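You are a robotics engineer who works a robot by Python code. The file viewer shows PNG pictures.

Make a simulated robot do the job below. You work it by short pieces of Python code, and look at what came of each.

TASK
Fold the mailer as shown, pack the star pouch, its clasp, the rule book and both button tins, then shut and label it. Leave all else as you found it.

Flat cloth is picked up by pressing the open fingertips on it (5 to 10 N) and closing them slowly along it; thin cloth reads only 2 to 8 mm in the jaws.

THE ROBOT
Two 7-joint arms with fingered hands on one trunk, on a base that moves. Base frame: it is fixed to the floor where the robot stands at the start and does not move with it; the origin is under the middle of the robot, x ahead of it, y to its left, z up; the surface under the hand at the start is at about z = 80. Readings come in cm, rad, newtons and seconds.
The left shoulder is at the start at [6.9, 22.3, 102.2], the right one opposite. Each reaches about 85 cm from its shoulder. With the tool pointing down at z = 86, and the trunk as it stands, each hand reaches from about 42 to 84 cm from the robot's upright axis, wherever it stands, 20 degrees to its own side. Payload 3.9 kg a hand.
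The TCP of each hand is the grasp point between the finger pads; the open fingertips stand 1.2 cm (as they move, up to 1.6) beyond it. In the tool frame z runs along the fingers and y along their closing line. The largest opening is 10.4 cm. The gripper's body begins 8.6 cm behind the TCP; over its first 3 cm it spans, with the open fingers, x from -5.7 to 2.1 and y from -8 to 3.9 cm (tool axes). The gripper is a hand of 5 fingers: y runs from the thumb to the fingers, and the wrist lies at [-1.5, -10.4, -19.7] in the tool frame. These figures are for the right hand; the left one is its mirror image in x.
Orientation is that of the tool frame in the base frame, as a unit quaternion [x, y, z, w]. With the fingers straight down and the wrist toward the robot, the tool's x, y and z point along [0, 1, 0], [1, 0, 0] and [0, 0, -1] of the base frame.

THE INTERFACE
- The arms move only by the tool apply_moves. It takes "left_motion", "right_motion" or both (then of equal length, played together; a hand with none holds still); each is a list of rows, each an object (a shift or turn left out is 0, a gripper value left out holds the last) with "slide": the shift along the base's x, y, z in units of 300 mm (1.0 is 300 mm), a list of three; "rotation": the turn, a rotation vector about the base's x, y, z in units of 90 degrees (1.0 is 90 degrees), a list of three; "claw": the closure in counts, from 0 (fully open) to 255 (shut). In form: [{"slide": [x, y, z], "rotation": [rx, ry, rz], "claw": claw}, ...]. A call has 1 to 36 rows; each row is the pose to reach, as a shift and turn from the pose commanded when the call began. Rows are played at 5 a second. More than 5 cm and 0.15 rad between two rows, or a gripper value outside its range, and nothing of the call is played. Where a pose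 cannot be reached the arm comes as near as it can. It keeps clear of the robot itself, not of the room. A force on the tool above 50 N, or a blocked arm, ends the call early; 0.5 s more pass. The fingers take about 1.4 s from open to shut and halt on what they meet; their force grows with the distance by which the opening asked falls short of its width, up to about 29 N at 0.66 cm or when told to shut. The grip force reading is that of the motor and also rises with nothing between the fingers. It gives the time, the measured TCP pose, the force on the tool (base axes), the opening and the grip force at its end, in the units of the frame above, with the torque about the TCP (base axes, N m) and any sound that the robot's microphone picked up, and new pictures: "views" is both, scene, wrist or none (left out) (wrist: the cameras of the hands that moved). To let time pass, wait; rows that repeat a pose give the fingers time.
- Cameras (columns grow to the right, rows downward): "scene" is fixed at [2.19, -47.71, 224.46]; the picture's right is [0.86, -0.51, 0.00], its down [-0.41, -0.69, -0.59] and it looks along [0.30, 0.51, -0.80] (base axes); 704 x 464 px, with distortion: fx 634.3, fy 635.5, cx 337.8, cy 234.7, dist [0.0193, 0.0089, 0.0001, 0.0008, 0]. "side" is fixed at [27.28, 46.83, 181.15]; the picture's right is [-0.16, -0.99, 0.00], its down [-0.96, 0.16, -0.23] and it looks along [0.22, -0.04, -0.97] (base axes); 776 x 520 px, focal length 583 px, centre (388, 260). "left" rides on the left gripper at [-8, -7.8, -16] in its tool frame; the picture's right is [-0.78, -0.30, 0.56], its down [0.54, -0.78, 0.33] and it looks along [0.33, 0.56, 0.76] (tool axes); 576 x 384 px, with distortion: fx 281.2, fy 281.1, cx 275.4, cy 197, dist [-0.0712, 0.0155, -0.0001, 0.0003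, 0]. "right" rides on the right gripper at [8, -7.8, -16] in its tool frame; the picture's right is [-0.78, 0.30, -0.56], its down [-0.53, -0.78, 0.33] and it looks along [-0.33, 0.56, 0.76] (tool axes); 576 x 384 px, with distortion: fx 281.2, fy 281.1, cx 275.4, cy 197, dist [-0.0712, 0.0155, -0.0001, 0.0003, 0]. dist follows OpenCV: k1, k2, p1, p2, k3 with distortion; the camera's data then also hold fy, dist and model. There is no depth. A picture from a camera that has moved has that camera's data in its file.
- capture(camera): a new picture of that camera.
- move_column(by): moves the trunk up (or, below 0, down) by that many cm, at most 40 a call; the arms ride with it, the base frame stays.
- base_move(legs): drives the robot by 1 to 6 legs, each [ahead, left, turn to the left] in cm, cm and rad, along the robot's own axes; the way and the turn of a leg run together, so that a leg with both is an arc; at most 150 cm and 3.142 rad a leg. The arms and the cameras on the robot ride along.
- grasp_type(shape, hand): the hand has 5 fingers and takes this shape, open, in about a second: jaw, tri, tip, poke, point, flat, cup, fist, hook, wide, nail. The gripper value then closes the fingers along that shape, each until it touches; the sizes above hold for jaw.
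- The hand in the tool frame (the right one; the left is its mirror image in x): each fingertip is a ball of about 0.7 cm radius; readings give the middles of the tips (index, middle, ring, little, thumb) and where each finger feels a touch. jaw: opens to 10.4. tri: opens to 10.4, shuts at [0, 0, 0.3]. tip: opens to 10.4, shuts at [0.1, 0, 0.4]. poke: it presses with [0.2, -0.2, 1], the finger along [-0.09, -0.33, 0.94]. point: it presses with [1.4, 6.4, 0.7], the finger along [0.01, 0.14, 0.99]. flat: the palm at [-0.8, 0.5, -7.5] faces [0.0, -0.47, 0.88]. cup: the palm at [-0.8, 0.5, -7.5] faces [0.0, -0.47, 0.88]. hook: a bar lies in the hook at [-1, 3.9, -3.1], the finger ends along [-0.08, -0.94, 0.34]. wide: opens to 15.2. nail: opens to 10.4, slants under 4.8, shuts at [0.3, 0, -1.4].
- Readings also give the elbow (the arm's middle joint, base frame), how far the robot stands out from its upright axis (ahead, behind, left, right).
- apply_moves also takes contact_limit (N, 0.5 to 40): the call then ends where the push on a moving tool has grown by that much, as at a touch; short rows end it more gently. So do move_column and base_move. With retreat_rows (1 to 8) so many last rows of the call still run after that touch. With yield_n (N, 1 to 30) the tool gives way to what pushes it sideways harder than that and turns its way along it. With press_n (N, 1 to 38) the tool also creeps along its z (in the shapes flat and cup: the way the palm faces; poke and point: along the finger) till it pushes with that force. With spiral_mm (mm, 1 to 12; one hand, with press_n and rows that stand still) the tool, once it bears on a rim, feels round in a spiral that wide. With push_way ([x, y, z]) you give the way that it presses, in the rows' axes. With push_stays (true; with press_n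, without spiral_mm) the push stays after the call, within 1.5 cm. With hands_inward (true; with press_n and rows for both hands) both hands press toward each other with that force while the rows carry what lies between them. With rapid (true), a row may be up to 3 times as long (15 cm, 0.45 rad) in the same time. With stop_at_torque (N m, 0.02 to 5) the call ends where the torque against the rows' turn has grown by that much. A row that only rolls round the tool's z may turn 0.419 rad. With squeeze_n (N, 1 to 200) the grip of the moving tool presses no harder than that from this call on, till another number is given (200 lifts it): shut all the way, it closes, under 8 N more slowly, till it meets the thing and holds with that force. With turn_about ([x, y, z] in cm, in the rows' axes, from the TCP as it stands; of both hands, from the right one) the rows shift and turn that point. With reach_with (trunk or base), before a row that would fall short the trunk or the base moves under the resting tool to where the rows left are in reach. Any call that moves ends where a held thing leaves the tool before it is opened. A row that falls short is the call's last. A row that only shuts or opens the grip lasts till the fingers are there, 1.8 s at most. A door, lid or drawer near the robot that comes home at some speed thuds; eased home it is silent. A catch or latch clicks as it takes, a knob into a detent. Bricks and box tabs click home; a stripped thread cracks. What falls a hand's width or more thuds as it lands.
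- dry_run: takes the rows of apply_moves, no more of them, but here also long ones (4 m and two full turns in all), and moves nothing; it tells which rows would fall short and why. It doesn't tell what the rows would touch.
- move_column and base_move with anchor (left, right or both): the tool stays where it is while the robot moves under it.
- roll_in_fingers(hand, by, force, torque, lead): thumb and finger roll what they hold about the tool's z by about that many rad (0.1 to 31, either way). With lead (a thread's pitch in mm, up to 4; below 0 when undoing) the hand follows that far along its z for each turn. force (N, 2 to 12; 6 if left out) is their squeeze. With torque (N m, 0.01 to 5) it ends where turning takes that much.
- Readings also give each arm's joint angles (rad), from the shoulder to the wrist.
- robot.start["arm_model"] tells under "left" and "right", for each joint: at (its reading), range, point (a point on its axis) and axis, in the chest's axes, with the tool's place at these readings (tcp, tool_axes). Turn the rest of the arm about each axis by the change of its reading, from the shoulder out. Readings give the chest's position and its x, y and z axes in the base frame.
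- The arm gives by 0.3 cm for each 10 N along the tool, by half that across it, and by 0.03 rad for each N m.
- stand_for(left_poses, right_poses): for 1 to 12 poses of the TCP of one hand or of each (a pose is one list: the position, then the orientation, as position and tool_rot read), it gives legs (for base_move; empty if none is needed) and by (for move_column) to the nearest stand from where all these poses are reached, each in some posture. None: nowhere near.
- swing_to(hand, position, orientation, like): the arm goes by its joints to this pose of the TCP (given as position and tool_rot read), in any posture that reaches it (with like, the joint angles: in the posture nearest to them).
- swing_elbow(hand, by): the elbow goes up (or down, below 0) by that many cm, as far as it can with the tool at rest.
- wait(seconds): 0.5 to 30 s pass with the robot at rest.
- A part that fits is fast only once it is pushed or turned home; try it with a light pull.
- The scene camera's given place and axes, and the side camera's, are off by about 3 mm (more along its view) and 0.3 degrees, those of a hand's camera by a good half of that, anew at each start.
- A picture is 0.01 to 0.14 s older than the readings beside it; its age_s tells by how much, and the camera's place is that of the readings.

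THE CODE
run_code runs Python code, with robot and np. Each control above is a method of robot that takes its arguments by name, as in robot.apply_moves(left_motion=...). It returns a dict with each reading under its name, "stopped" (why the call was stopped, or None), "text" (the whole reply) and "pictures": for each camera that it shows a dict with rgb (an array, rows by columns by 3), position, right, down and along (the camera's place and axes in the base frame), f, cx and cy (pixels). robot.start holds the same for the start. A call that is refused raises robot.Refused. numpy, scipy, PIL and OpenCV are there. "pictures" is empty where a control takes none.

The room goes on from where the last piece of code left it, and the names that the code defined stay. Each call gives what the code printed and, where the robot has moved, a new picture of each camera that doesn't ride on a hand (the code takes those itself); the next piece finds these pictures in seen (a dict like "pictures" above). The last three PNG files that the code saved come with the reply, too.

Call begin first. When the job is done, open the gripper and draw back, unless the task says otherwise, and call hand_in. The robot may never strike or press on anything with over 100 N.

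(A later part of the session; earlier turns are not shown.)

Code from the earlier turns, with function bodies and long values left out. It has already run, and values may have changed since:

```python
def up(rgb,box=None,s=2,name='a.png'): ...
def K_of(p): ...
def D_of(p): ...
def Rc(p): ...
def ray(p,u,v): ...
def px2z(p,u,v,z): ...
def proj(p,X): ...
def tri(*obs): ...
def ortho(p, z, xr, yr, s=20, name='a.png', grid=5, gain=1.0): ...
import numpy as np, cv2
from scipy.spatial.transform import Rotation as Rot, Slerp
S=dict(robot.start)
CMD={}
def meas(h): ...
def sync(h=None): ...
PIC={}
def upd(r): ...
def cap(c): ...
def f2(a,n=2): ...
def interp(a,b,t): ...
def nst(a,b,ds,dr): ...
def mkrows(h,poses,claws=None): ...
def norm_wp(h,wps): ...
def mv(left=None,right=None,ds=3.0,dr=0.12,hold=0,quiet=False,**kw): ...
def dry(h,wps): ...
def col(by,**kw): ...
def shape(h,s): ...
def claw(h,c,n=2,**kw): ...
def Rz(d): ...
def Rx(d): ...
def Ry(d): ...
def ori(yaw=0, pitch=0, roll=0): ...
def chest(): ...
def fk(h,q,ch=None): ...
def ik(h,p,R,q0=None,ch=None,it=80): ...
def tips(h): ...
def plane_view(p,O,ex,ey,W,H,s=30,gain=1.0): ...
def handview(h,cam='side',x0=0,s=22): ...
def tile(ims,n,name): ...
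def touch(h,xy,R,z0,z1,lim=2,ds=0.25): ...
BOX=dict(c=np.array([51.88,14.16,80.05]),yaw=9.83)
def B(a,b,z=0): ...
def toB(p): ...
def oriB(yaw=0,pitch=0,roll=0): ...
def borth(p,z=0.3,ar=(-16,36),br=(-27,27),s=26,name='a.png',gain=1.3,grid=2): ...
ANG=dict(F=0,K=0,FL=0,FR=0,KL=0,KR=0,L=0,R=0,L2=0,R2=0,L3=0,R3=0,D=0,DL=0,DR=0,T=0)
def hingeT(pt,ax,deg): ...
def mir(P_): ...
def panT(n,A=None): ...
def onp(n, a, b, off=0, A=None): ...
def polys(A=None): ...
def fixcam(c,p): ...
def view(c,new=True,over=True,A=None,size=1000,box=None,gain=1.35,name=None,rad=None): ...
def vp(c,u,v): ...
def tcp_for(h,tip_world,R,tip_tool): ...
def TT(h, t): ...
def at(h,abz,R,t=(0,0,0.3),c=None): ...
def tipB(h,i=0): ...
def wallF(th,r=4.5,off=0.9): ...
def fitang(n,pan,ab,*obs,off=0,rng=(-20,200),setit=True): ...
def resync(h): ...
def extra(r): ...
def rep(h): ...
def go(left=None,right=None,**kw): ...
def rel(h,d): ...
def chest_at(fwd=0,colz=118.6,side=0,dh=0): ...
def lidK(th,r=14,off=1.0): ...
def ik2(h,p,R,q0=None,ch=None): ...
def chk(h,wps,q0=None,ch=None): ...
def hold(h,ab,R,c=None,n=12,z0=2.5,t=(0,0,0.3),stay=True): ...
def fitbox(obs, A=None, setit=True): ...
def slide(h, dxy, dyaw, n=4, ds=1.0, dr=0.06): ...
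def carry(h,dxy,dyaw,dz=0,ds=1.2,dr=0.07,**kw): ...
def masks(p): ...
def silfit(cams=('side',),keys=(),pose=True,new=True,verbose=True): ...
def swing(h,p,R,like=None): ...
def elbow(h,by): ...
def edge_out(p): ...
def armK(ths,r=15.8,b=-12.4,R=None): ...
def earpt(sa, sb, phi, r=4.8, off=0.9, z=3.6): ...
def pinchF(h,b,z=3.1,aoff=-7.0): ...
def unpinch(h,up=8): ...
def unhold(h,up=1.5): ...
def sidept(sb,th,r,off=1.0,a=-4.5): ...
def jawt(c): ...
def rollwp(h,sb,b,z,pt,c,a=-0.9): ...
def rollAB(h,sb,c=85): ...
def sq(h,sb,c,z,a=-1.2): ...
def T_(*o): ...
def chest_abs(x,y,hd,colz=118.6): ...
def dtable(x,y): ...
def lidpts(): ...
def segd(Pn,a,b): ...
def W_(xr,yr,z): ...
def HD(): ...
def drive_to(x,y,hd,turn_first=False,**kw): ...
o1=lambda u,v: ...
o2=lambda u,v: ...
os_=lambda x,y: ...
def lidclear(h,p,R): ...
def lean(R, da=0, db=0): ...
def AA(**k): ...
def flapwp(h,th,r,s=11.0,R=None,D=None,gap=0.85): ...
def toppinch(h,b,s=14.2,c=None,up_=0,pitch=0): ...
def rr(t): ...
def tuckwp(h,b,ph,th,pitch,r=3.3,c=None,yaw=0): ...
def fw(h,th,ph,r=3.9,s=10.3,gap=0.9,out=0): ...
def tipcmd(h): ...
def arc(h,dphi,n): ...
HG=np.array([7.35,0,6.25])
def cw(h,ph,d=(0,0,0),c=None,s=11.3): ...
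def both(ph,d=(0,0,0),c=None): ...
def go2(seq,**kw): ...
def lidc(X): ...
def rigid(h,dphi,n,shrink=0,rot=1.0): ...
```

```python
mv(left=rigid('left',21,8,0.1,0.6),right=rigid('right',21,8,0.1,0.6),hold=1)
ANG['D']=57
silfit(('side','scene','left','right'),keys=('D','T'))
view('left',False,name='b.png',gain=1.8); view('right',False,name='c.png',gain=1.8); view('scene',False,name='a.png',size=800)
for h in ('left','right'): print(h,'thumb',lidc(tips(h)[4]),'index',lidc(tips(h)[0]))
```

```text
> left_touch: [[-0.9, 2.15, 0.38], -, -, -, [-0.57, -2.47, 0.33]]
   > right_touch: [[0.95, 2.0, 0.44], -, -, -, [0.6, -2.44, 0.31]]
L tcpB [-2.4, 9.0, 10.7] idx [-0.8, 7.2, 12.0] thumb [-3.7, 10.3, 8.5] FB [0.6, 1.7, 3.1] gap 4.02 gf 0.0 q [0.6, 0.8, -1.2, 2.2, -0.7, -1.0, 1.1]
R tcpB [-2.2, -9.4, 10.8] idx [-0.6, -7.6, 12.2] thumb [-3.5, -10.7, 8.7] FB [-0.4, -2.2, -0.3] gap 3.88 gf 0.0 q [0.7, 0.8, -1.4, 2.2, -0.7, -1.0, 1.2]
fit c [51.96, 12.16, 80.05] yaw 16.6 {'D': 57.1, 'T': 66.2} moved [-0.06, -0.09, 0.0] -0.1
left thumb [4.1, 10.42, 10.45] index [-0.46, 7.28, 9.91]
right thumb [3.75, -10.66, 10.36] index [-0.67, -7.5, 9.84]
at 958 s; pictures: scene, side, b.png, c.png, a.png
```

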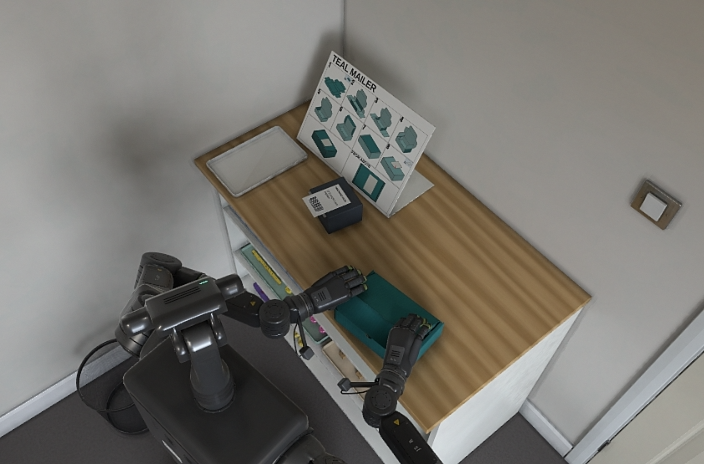

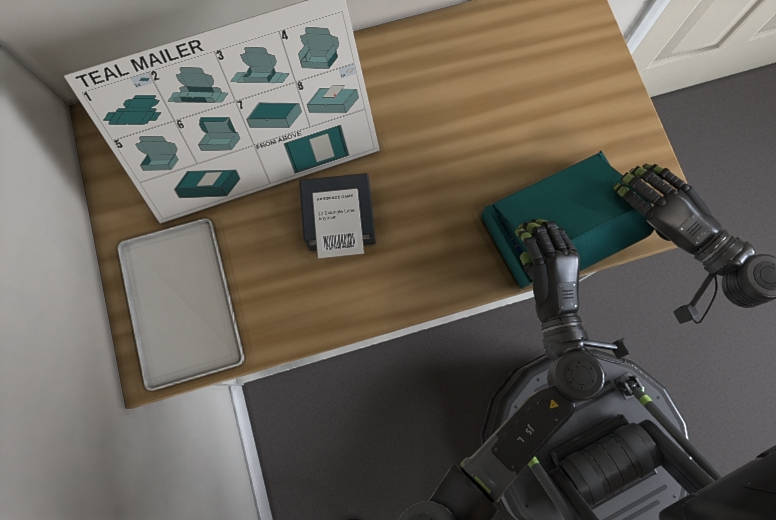

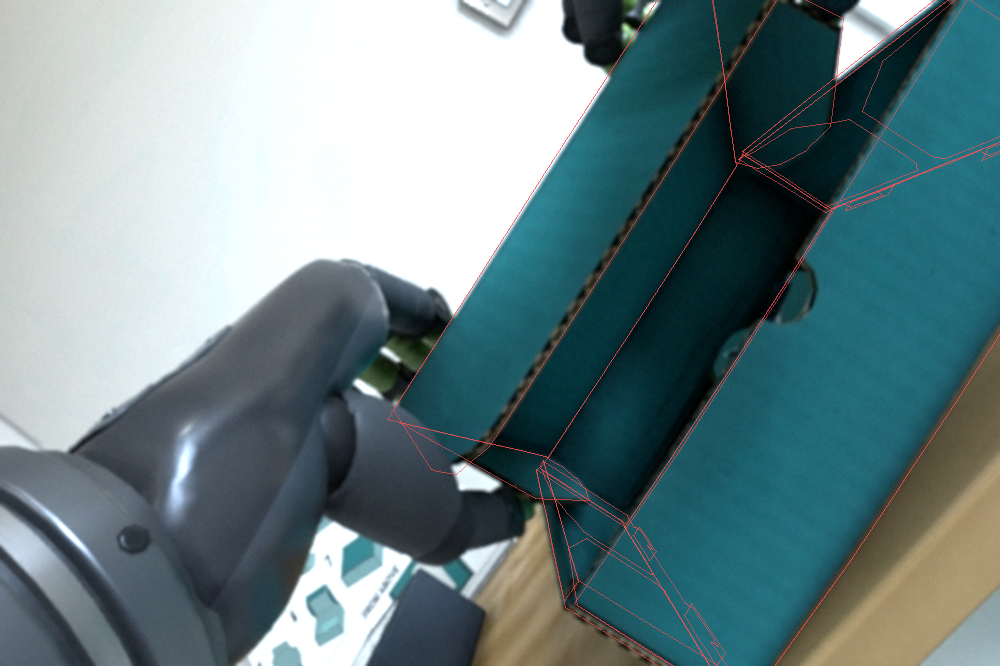

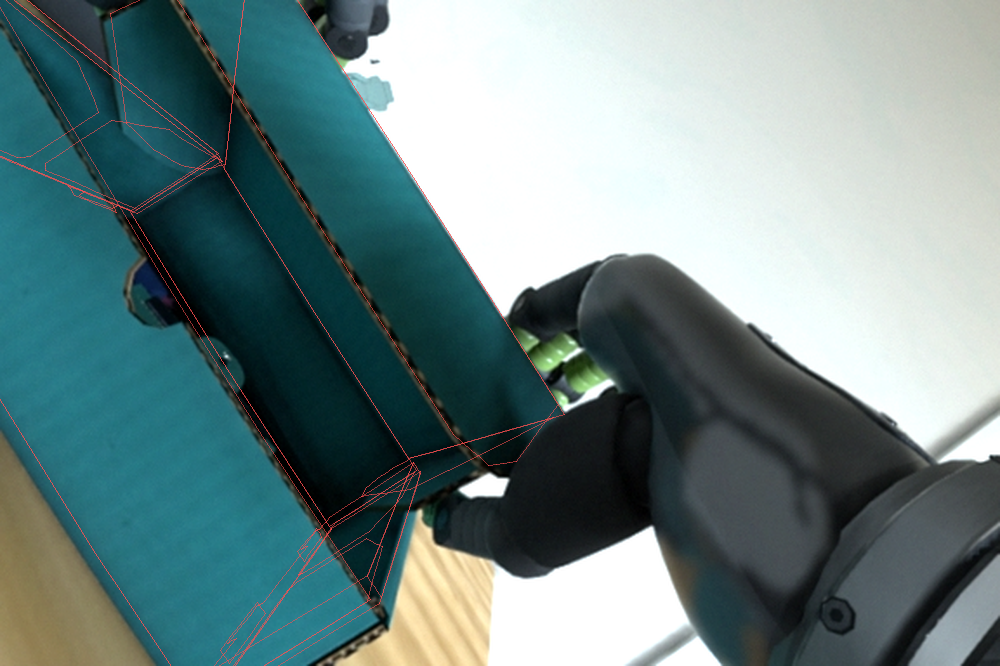

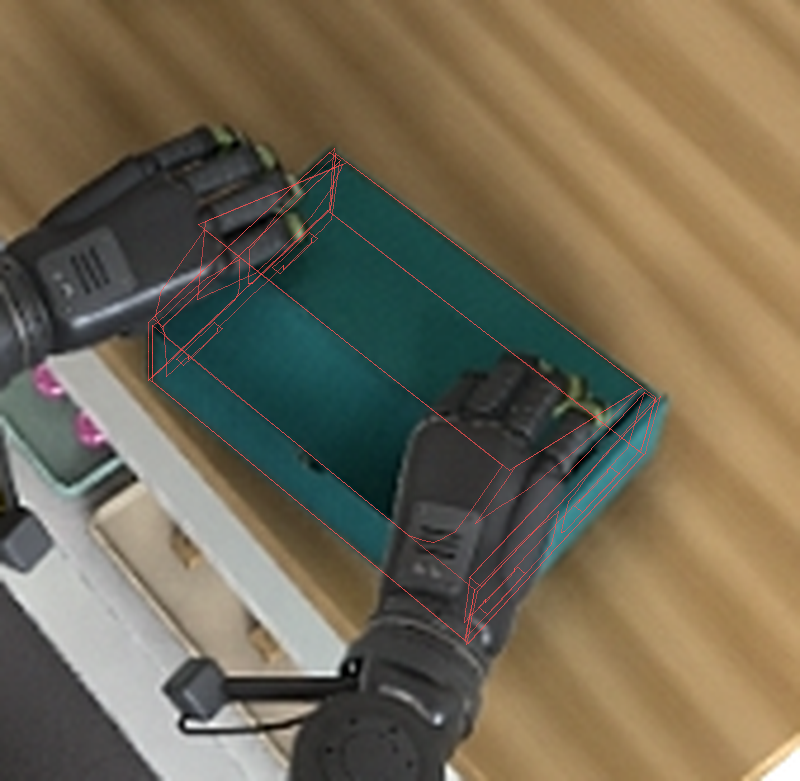

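```python
mv(left=[rel('left',(0,1.0,0.15))],right=[rel('right',(0,-1.0,0.15))],ds=0.5,hold=4)
ANG['DL']=ANG['DR']=90
for k in range(4):
    mv(left=rigid('left',-6,2,0,0.7),right=rigid('right',-6,2,0,0.7),hold=1,quiet=True)
    print(k,S.get('left_touch'),S.get('right_touch'),S['left_contact_force'],S['right_contact_force'])
    if not any(S.get('left_touch') or []) and not any(S.get('right_touch') or []): break
    if k==3: break
ANG['D']=40
silfit(('side','scene','left','right'),keys=('D','T'))
view('left',False,name='b.png',gain=1.8); view('right',False,name='c.png',gain=1.8)
for h in ('left','right'): print(h,'thumb',lidc(tips(h)[4]),'index',lidc(tips(h)[0]))
```

```text
> left_mean force: [1.09, -0.41, 1.44]
   > left_touch: [[-0.79, 2.12, 0.48], -, -, -, -]
   > right_mean force: [-0.1, -0.23, 0.22]
L tcpB [-2.4, 10.2, 10.8] idx [-0.8, 8.4, 12.1] thumb [-3.7, 11.5, 8.7] FB [0.3, -0.3, 2.1] gap 3.82 gf 0.0 q [0.6, 0.8, -1.2, 2.2, -0.7, -0.9, 1.1]
R tcpB [-2.1, -10.3, 10.8] idx [-0.6, -8.5, 12.2] thumb [-3.4, -11.7, 8.7] FB [-0.8, -0.2, 0.2] gap 3.93 gf 0.0 q [0.7, 0.8, -1.3, 2.2, -0.7, -1.0, 1.2]
0 [[-0.98, 2.0, 0.36], None, None, None, None] [[0.95, 2.0, 0.44], None, None, None, [0.6, -2.44, 0.31]] [0.6, 0.1, 0.7] [-0.6, 0.0, 0.4]
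1 [[-0.98, 2.0, 0.36], None, None, None, None] [[0.95, 2.0, 0.44], None, None, None, [0.6, -2.44, 0.31]] [0.1, -0.1, -0.2] [-0.1, -0.2, -0.1]
2 [[-0.98, 2.0, 0.36], None, None, None, None] [[0.95, 2.0, 0.44], None, None, None, [0.6, -2.44, 0.31]] [0.2, -0.1, -0.2] [-0.8, 0.0, -0.6]
3 [[-0.98, 2.0, 0.36], None, None, None, None] [[0.95, 2.0, 0.44], None, None, None, [0.6, -2.44, 0.31]] [0.1, -0.8, 0.7] [0.0, 0.3, -1.0]
fit c [51.93, 12.25, 80.05] yaw 17.4 {'D': 44.7, 'T': 67.3} moved [-0.04, 0.08, 0.0] 0.7
left thumb [1.62, 11.28, 10.55] index [-2.66, 8.21, 9.6]
right thumb [1.52, -11.66, 10.73] index [-2.93, -8.55, 9.93]
at 964 s; pictures: scene, side, b.png, c.png
```

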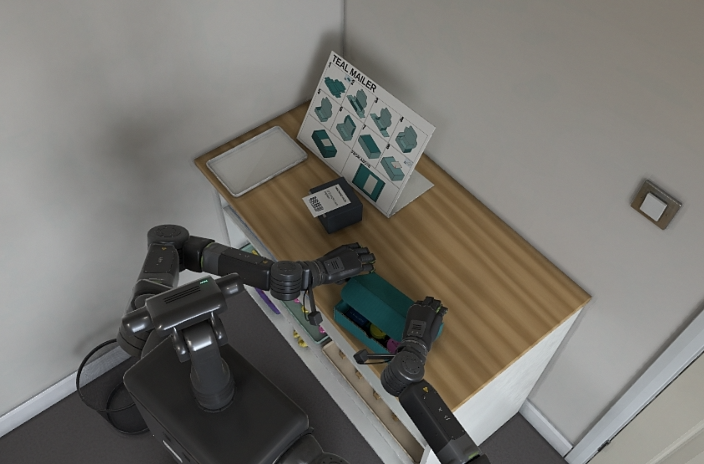

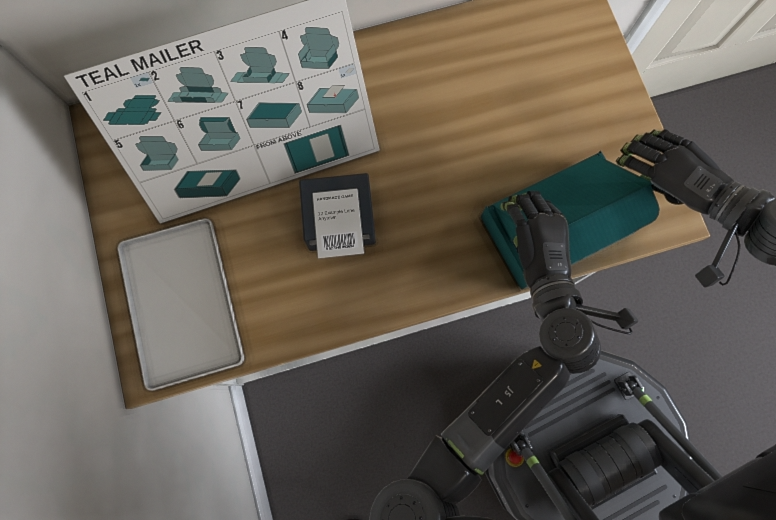

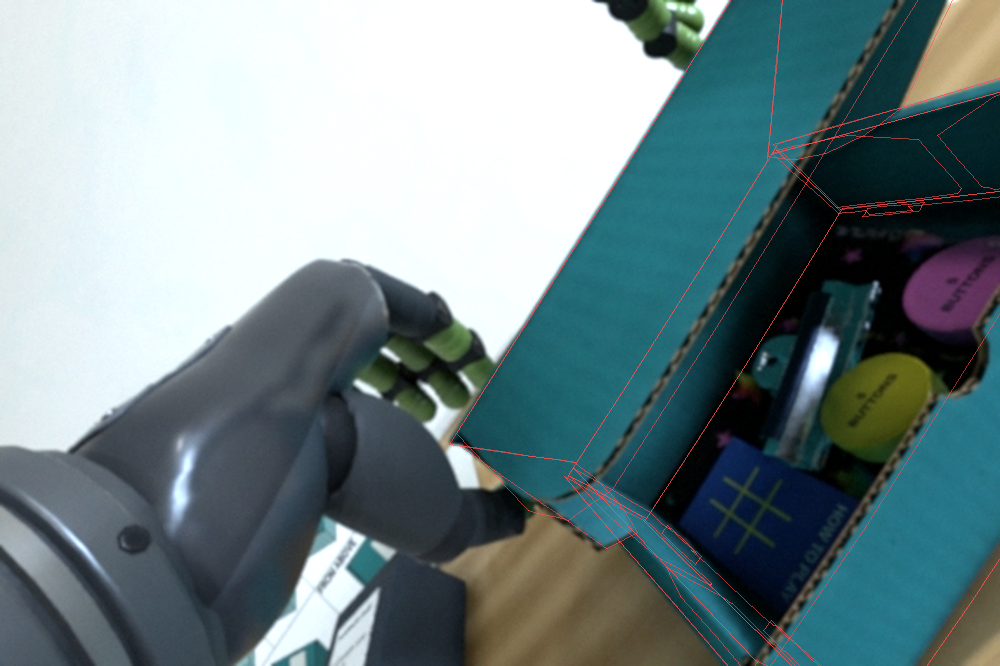

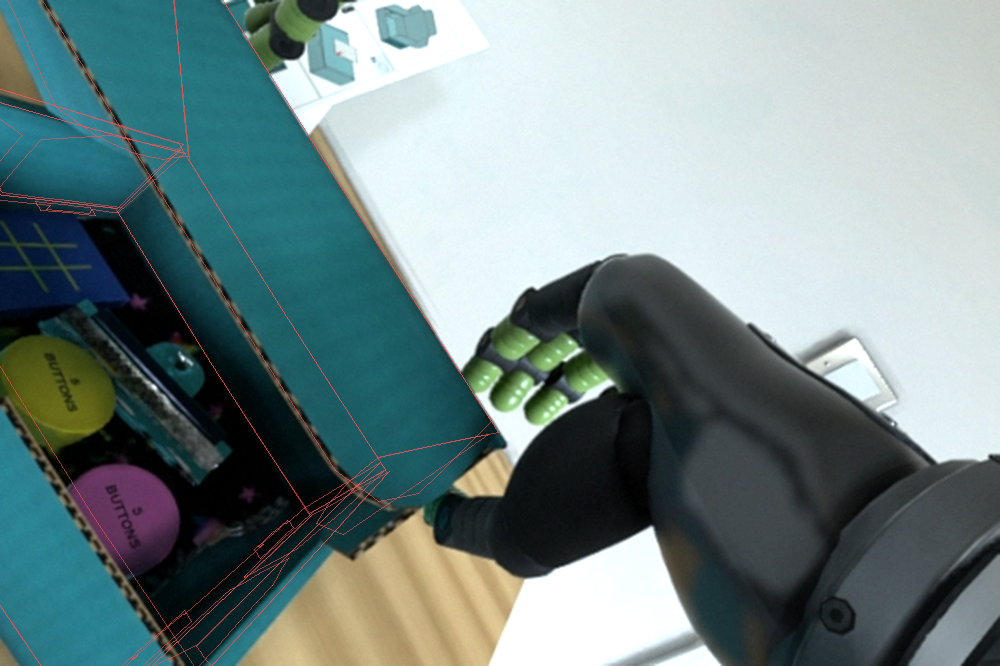

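```python
go(left=[rel('left',(0.5,2,1.5)),rel('left',(1,8,8))],right=[rel('right',(0.5,-2,1.5)),rel('right',(0,-6,8))],ds=1.5)
def lidw(s,o,b,ph): return HG+Ry(-ph).apply([-o,b,s])
def tw(ph,s_t,o_t,c=None,b=-0.3,ang=32.4):
    # right thumb ball at (s_t,o_t) of the lid's frame; the closing line leans by ang from the lid's normal toward the hinge
    X=lidw(s_t,o_t,b,ph); R=oriB(0,ph-ang)
    return (B(*X)-R.apply([0,-2.7,0.25]),R,c)
Rprop=oriB(-75,5)
def propw(a,b=3.5,z=4.3,c=None): return at('left',(a,b,z),Rprop,(-0.57,0.7,0.4),c)
q=chk('left',[propw(11,8,14),propw(10,3.5,4.3),propw(8.2)]); dry('left',[propw(11,8,14),propw(10,3.5,4.3),propw(8.2)])
w=[tw(45,19,0.5),tw(45,17,3.5),tw(62,16.8,3.5),tw(64,14.3,3.7),tw(73,14.3,3.7)]
q=chk('right',w); dry('right',w)
print([f2(toB(w[3][0]+w[3][1].apply(t))) for t in ([0,-2.7,0.25],[0.57,2.7,0.38])], f2(lidw(11.5,-0.87,0,64)))
```

```text
L tcpB [1.5, 18.0, 22.2] idx [3.4, 16.2, 23.0] thumb [-0.3, 19.3, 20.6] FB [-0.5, -0.5, 0.2] gap 3.73 gf 0.2 q [1.1, 1.1, -1.1, 2.3, 0.4, -0.9, 0.8]
R tcpB [0.4, -16.4, 22.4] idx [2.3, -14.6, 23.3] thumb [-1.4, -17.7, 20.7] FB [0.1, 0.1, 0.5] gap 3.93 gf 0.2 q [1.1, 1.0, -1.2, 2.3, 0.3, -1.0, 0.9]
l [11.4, 8.9, 14.3] err 0.0 0.0 q [1.4, 0.4, -1.4, 1.0, 1.9, -1.1, -0.9] elb [25.0, 40.0, 113.0] wr [10.0, 21.0, 33.0]
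l [10.4, 4.4, 4.6] err 0.0 0.0 q [1.3, 0.3, -1.4, 0.9, 1.9, -0.9, -1.0] elb [26.0, 36.0, 108.0] wr [9.0, 16.0, 23.0]
l [8.6, 4.4, 4.6] err 0.0 0.0 q [1.3, 0.4, -1.4, 1.0, 1.9, -0.9, -0.9] elb [25.0, 38.0, 108.0] wr [7.0, 16.0, 23.0]
every row is in reach
left fingertips at the last pose, as now bent (base frame): [[59.7, 16.6, 84.4], [61.2, 17.5, 84.5], [62.6, 18.3, 84.9], [63.9, 19.2, 86.2], [57.4, 21.4, 84.1]]
r [-3.9, -0.3, 20.2] err 0.0 0.0 q [1.2, 0.3, -1.2, 2.1, 0.4, -1.9, 1.3] elb [44.0, -22.0, 106.0] wr [-18.0, -2.0, 37.0]
r [-4.6, -0.3, 16.6] err 0.0 0.0 q [1.1, 0.3, -1.3, 2.1, 0.3, -1.9, 1.4] elb [43.0, -22.0, 104.0] wr [-19.0, -2.0, 34.0]
r [-6.9, -0.3, 12.6] err 0.0 0.0 q [1.0, 0.3, -1.6, 2.2, -0.2, -1.8, 1.5] elb [42.0, -24.0, 101.0] wr [-26.0, -2.0, 25.0]
r [-5.0, -0.3, 10.8] err 0.0 0.0 q [1.0, 0.3, -1.6, 2.1, -0.2, -1.8, 1.6] elb [42.0, -24.0, 101.0] wr [-24.0, -2.0, 22.0]
r [-5.5, -0.3, 8.8] err 0.0 0.0 q [1.0, 0.3, -1.7, 2.0, -0.5, -1.8, 1.6] elb [41.0, -25.0, 99.0] wr [-26.0, -2.0, 17.0]
every row is in reach
right fingertips at the last pose, as now bent (base frame): [[48.7, 11.7, 90.4], [49.2, 10.1, 90.3], [49.6, 8.5, 90.7], [49.3, 6.8, 91.7], [44.9, 9.9, 86.9]]
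[[-7.12, -0.3, 9.19], [-2.46, 0.27, 11.91]] [-2.6, 0.0, 12.07]
at 966 s; pictures: scene, side
```

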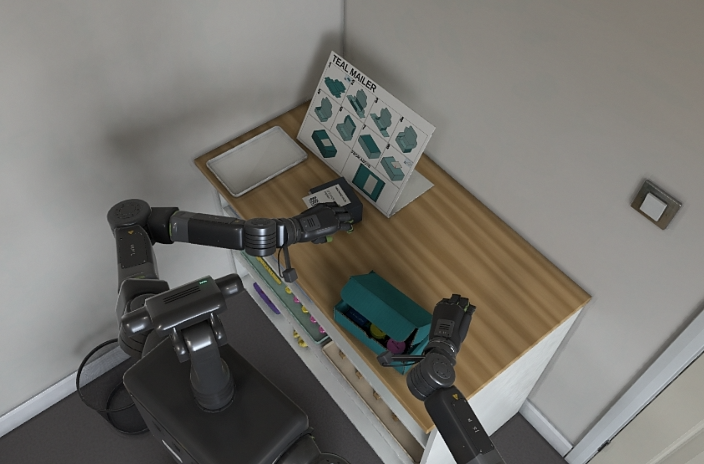

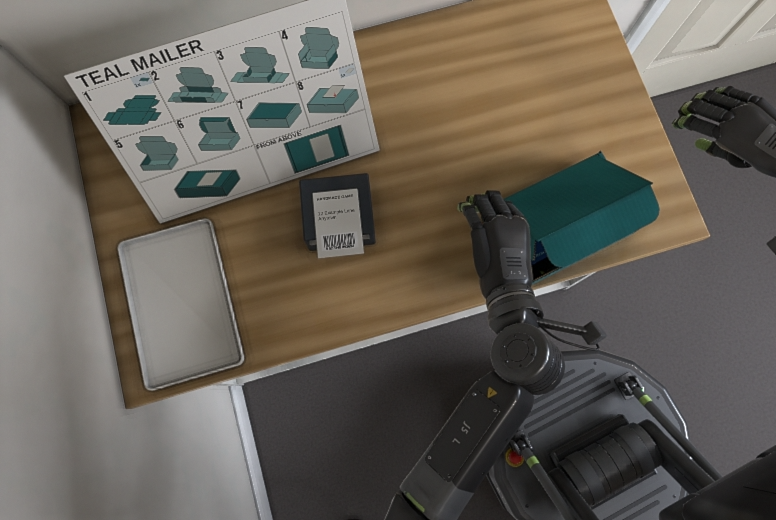

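```python
def tw2(ph,F,T,b=-0.3):
    v=np.array(F,float)-np.array(T,float); L=np.linalg.norm(v); ang=np.degrees(np.arctan2(-v[0],-v[1]))
    R=oriB(0,ph-ang+1.4); c=(11.9-L)/0.0408
    return (B(*lidw(T[0],T[1],b,ph))-R.apply([0,-L/2,0.25]),R,c)
go(left=[(B(4,20,20),oriB(-60,15),255),propw(12,14,14,255)],right=[(B(-3,-8,25),oriB(10,15)),tw2(45,(13.5,-5),(18.3,-0.9))])
go(right=[tw2(45,(12.6,-1.3),(17.4,2.9))],ds=1.0,contact_limit=2.5)
go(right=[tw2(p,(12.6,-0.85),(17.4,3.35)) for p in (45,48,51,54,57,60)],hold=1)
ANG['D']=60
silfit(('side','scene','left','right'),keys=('D','T'))
print('thumb',lidc(tips('right')[4]),'index',lidc(tips('right')[0]))
go(left=[propw(10.5,3.5,12),propw(10,3.5,4.3)],ds=1.5,contact_limit=3)
go(left=[propw(8.35,3.5,4.3)],ds=0.4)
view('left',name='b.png',gain=1.8); view('right',name='c.png',gain=1.8); view('scene',name='a.png',size=800)
```

```text
L tcpB [12.6, 15.1, 14.2] idx [12.1, 14.4, 13.9] thumb [12.8, 15.0, 14.3] FB [-0.9, 0.2, 0.5] gap 0.01 gf 29.6 q [1.4, 0.5, -1.3, 0.9, 1.9, -1.2, -1.0]
R tcpB [-1.7, -0.4, 19.9] idx [1.3, 0.2, 19.4] thumb [-4.9, -0.3, 19.8] FB [-0.8, -0.2, -0.5] gap 4.73 gf 0.0 q [1.3, 0.3, -1.2, 1.8, 0.8, -1.8, 1.3]
R tcpB [-3.6, -0.2, 16.7] idx [-0.6, 0.4, 16.2] thumb [-6.8, -0.2, 16.6] FB [-0.0, -0.1, -0.1] gap 4.73 gf 0.0 q [1.3, 0.3, -1.2, 1.9, 0.7, -1.8, 1.4]
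   > right_touch: [[0.66, 2.79, 0.9], [-1.34, 3.01, 1.07], -, -, -]
R tcpB [-6.5, -0.1, 13.0] idx [-3.4, 0.5, 13.3] thumb [-9.6, -0.2, 12.0] FB [1.4, 0.5, 1.6] gap 4.94 gf 0.0 q [1.2, 0.3, -1.4, 2.1, 0.3, -1.8, 1.5]
fit c [51.87, 12.23, 80.05] yaw 16.9 {'D': 58.5, 'T': 63.0} moved [-0.05, -0.02, 0.0] -0.5
thumb [3.95, -0.23, 17.43] index [-0.46, 0.45, 12.79]
   > right_touch: [[0.54, 2.66, 0.82], [-1.19, 2.91, 1.14], -, -, -]
L tcpB [10.0, 4.5, 4.7] idx [9.2, 4.2, 4.3] thumb [10.2, 3.9, 4.9] FB [0.0, 0.1, -0.3] gap 0.01 gf 28.9 q [1.3, 0.4, -1.3, 1.0, 1.8, -1.0, -0.9]
   > right_touch: [[0.72, 2.69, 0.9], [-1.16, 2.94, 1.2], -, -, -]
L tcpB [8.8, 4.3, 4.6] idx [8.1, 4.0, 4.3] thumb [9.0, 3.8, 4.8] FB [0.7, 0.4, -0.5] gap 0.01 gf 28.8 q [1.2, 0.4, -1.4, 1.1, 1.8, -0.9, -0.9]
at 984 s; pictures: scene, side, b.png, c.png, a.png
```

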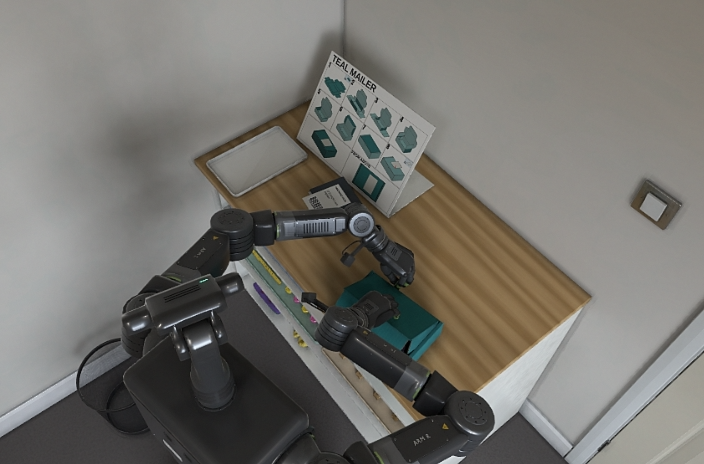

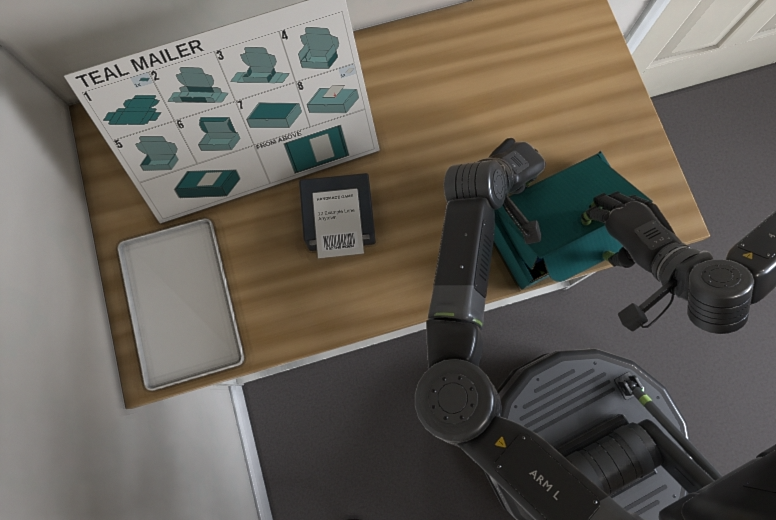

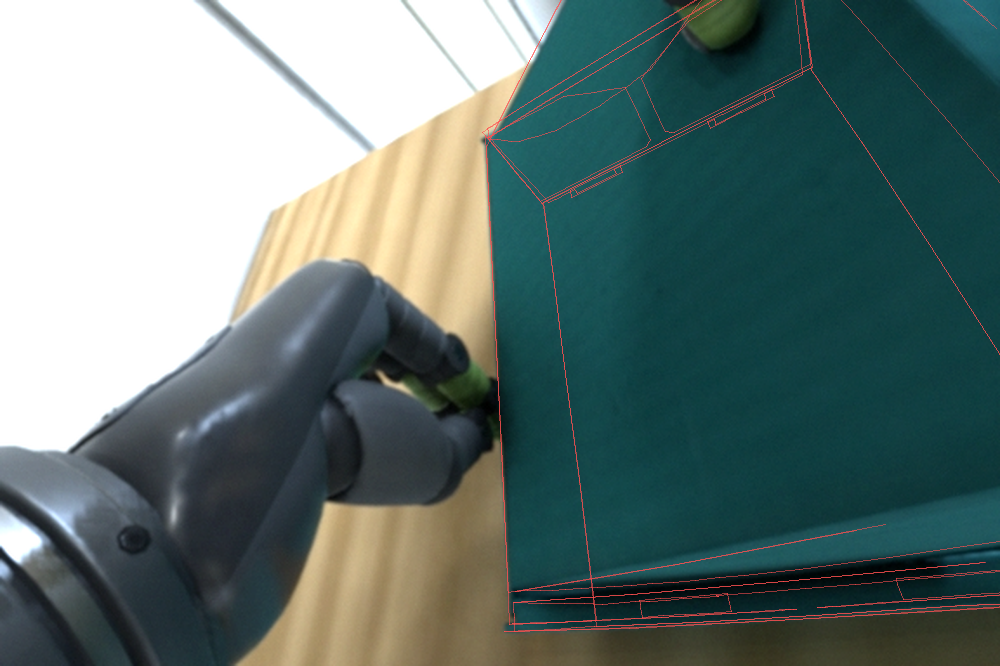

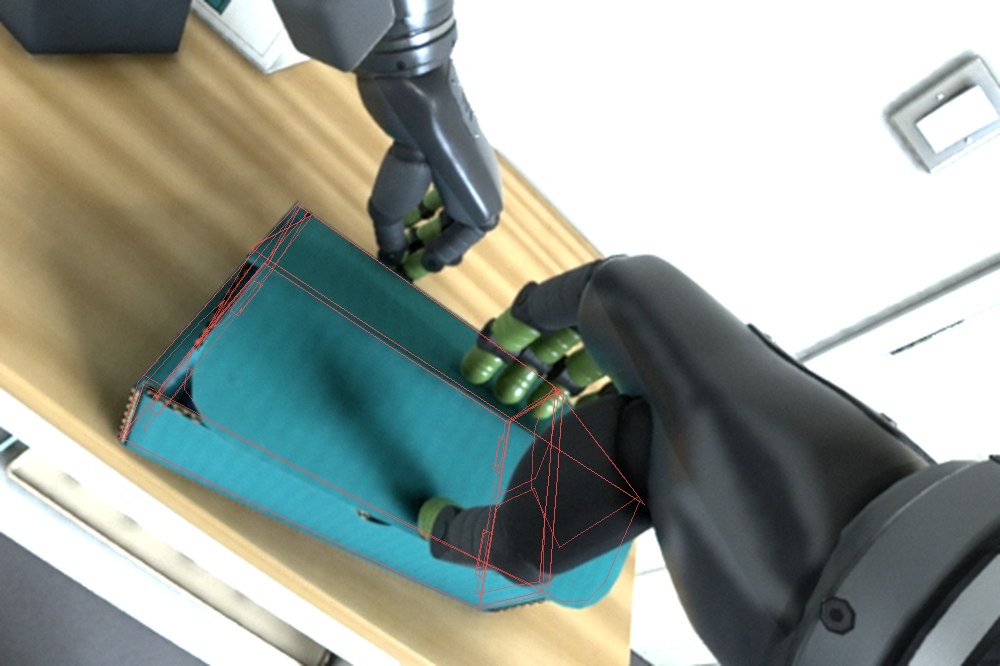

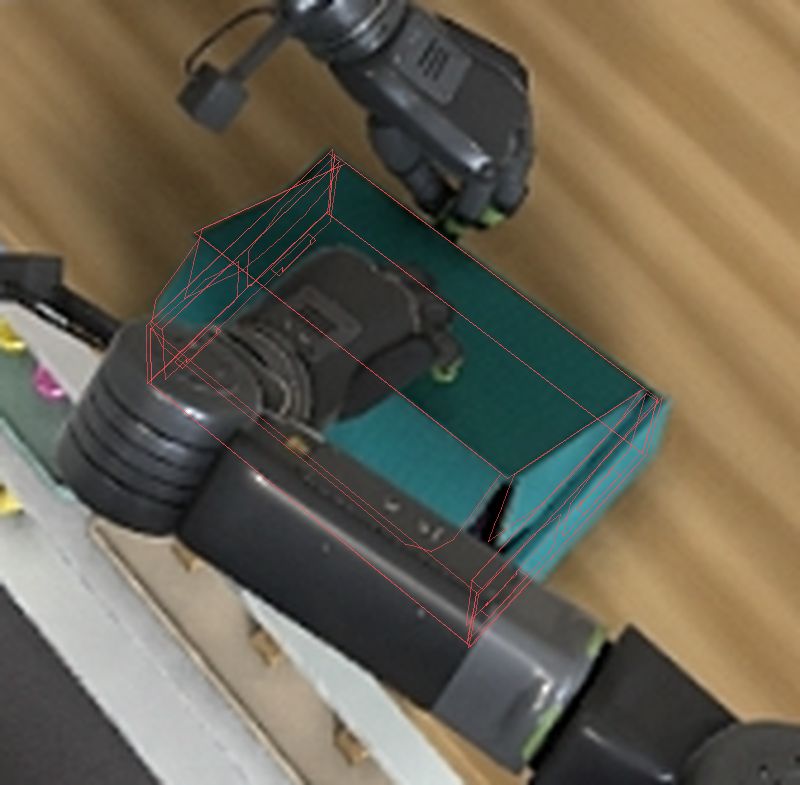

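```python
go(left=[propw(8.7,3.5,4.3),propw(8.7,0.3,4.3),propw(8.4,0.3,4.3)],ds=1.0)
seq=[(60.5,(12.5,-0.85),(16.8,3.45)),(61,(12.4,-0.85),(16.2,3.55)),(61.5,(12.2,-0.85),(15.6,3.6)),(62,(12.0,-0.85),(15.0,3.6)),(63,(11.8,-0.85),(14.4,3.6))]
go(right=[tw2(*s) for s in seq],ds=0.4,dr=0.05,hold=1); rep('left')
ANG['D']=62; ANG['T']=100
silfit(('side','scene','left','right'),keys=('D','T'))
print('thumb',lidc(tips('right')[4]),'index',lidc(tips('right')[0]))
view('right',False,name='c.png',gain=1.8); view('scene',False,name='a.png',size=800); view('side',False,name='b.png',size=800)
```

```text
> right_touch: [[0.58, 2.82, 0.88], -, -, -, -]
L tcpB [8.8, 0.9, 4.7] idx [8.1, 0.5, 4.3] thumb [9.0, 0.3, 4.9] FB [0.3, 0.4, 0.3] gap 0.01 gf 29.2 q [1.3, 0.3, -1.4, 1.0, 1.8, -0.9, -0.8]
   > left_touch: [[-1.15, 0.77, -1.08], -, -, -, -]
   > right_touch: [-, -, -, -, [-0.08, -2.39, 0.82]]
R tcpB [-5.3, -0.2, 11.4] idx [-2.9, 0.4, 12.5] thumb [-7.5, -0.2, 9.6] FB [-4.9, -0.5, 2.0] gap 3.85 gf 0.0 q [1.2, 0.3, -1.7, 2.1, -0.2, -1.8, 1.7]
L tcpB [8.9, 0.9, 4.7] idx [8.1, 0.6, 4.4] thumb [9.1, 0.4, 4.9] FB [2.7, 0.4, 0.4] gap 0.01 gf 28.9 q [1.3, 0.3, -1.4, 1.0, 1.8, -0.9, -0.8]
fit c [52.09, 12.16, 80.05] yaw 17.4 {'D': 66.5, 'T': 93.2} moved [0.22, -0.07, 0.0] 0.5
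thumb [2.89, 0.01, 15.12] index [-1.6, 0.6, 12.11]
at 988 s; pictures: scene, side, c.png, a.png, b.png
```

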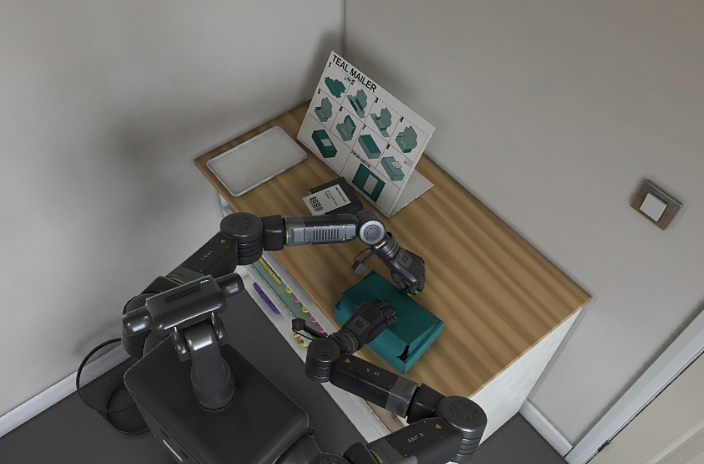

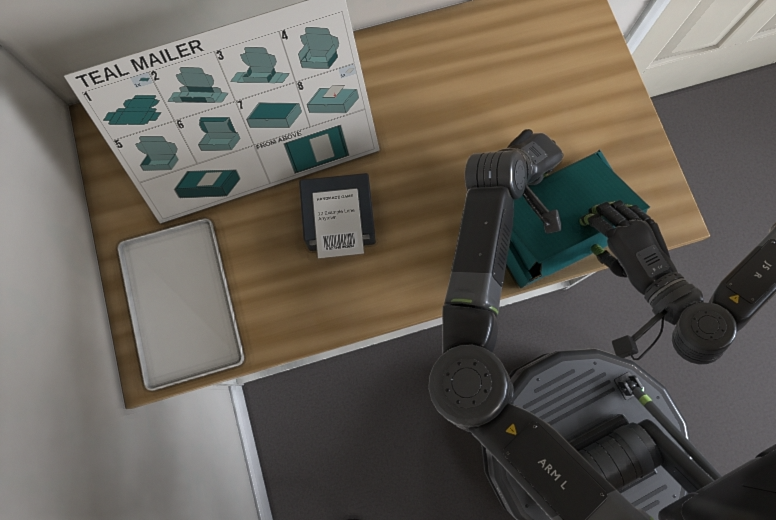

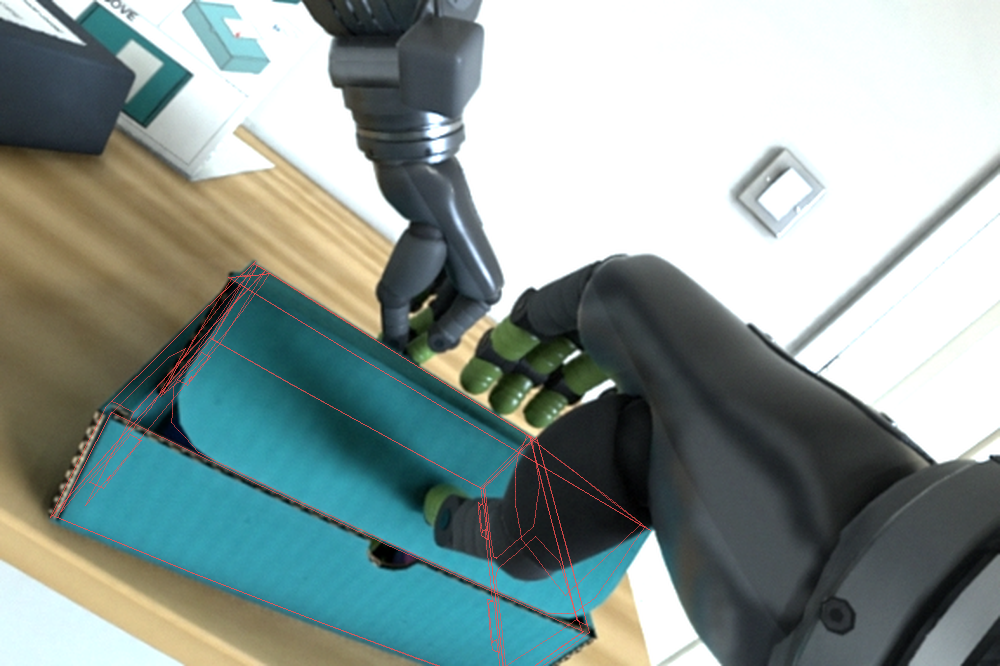

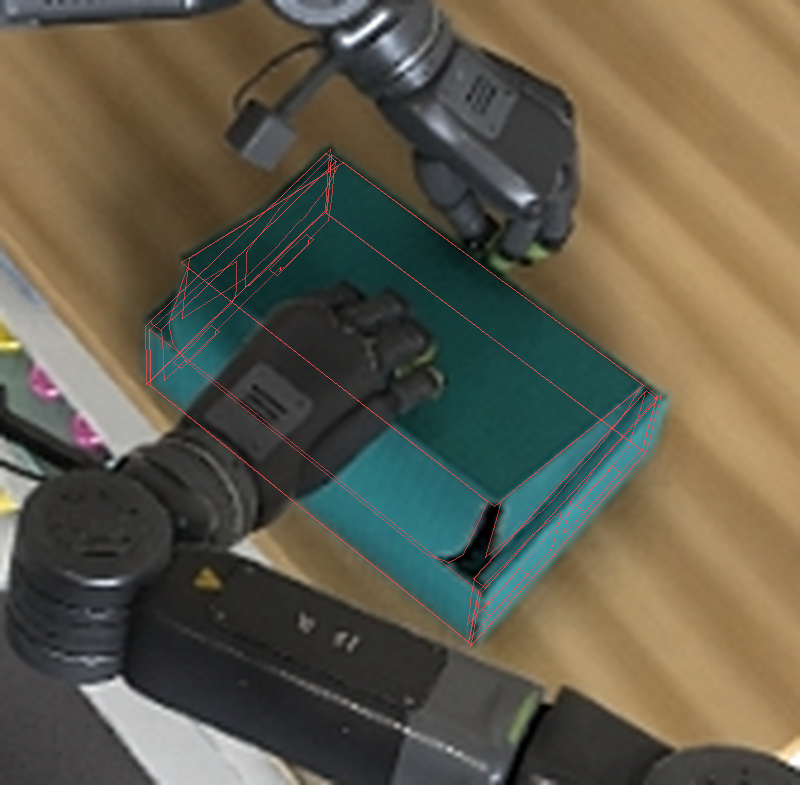

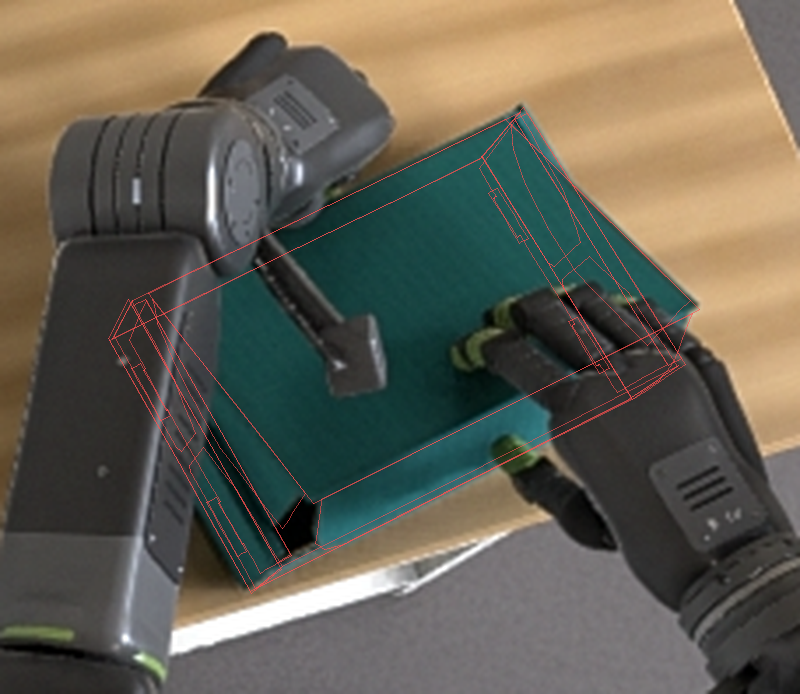

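```python
p=PIC['right']; up(np.clip(p['rgb']*2,0,255).astype(np.uint8),(40,200,360,384),4,'a.png')
mv(right=[rel('right',(0.45,0,-0.1))],hold=1); rep('left')
p=cap('right'); up(np.clip(p['rgb']*2,0,255).astype(np.uint8),(40,200,360,384),4,'b.png')
p=cap('side'); up(np.clip(p['rgb']*2,0,255).astype(np.uint8),(500,200,660,300),7,'c.png')
```

```text
> left_touch: [[-1.2, 0.7, -1.24], -, -, -, -]
   > right_touch: [-, -, -, -, [-0.06, -2.46, 0.67]]
R tcpB [-5.1, -0.0, 11.2] idx [-2.7, 0.6, 12.4] thumb [-7.3, -0.0, 9.5] FB [-5.1, -0.4, 1.8] gap 3.77 gf 0.0 q [1.2, 0.3, -1.7, 2.1, -0.2, -1.8, 1.7]
L tcpB [8.8, 1.1, 4.6] idx [8.1, 0.8, 4.2] thumb [9.0, 0.6, 4.8] FB [4.0, 0.5, 0.5] gap 0.01 gf 28.8 q [1.3, 0.3, -1.4, 1.0, 1.8, -0.9, -0.8]
at 989 s; pictures: scene, side, a.png, b.png, c.png
```

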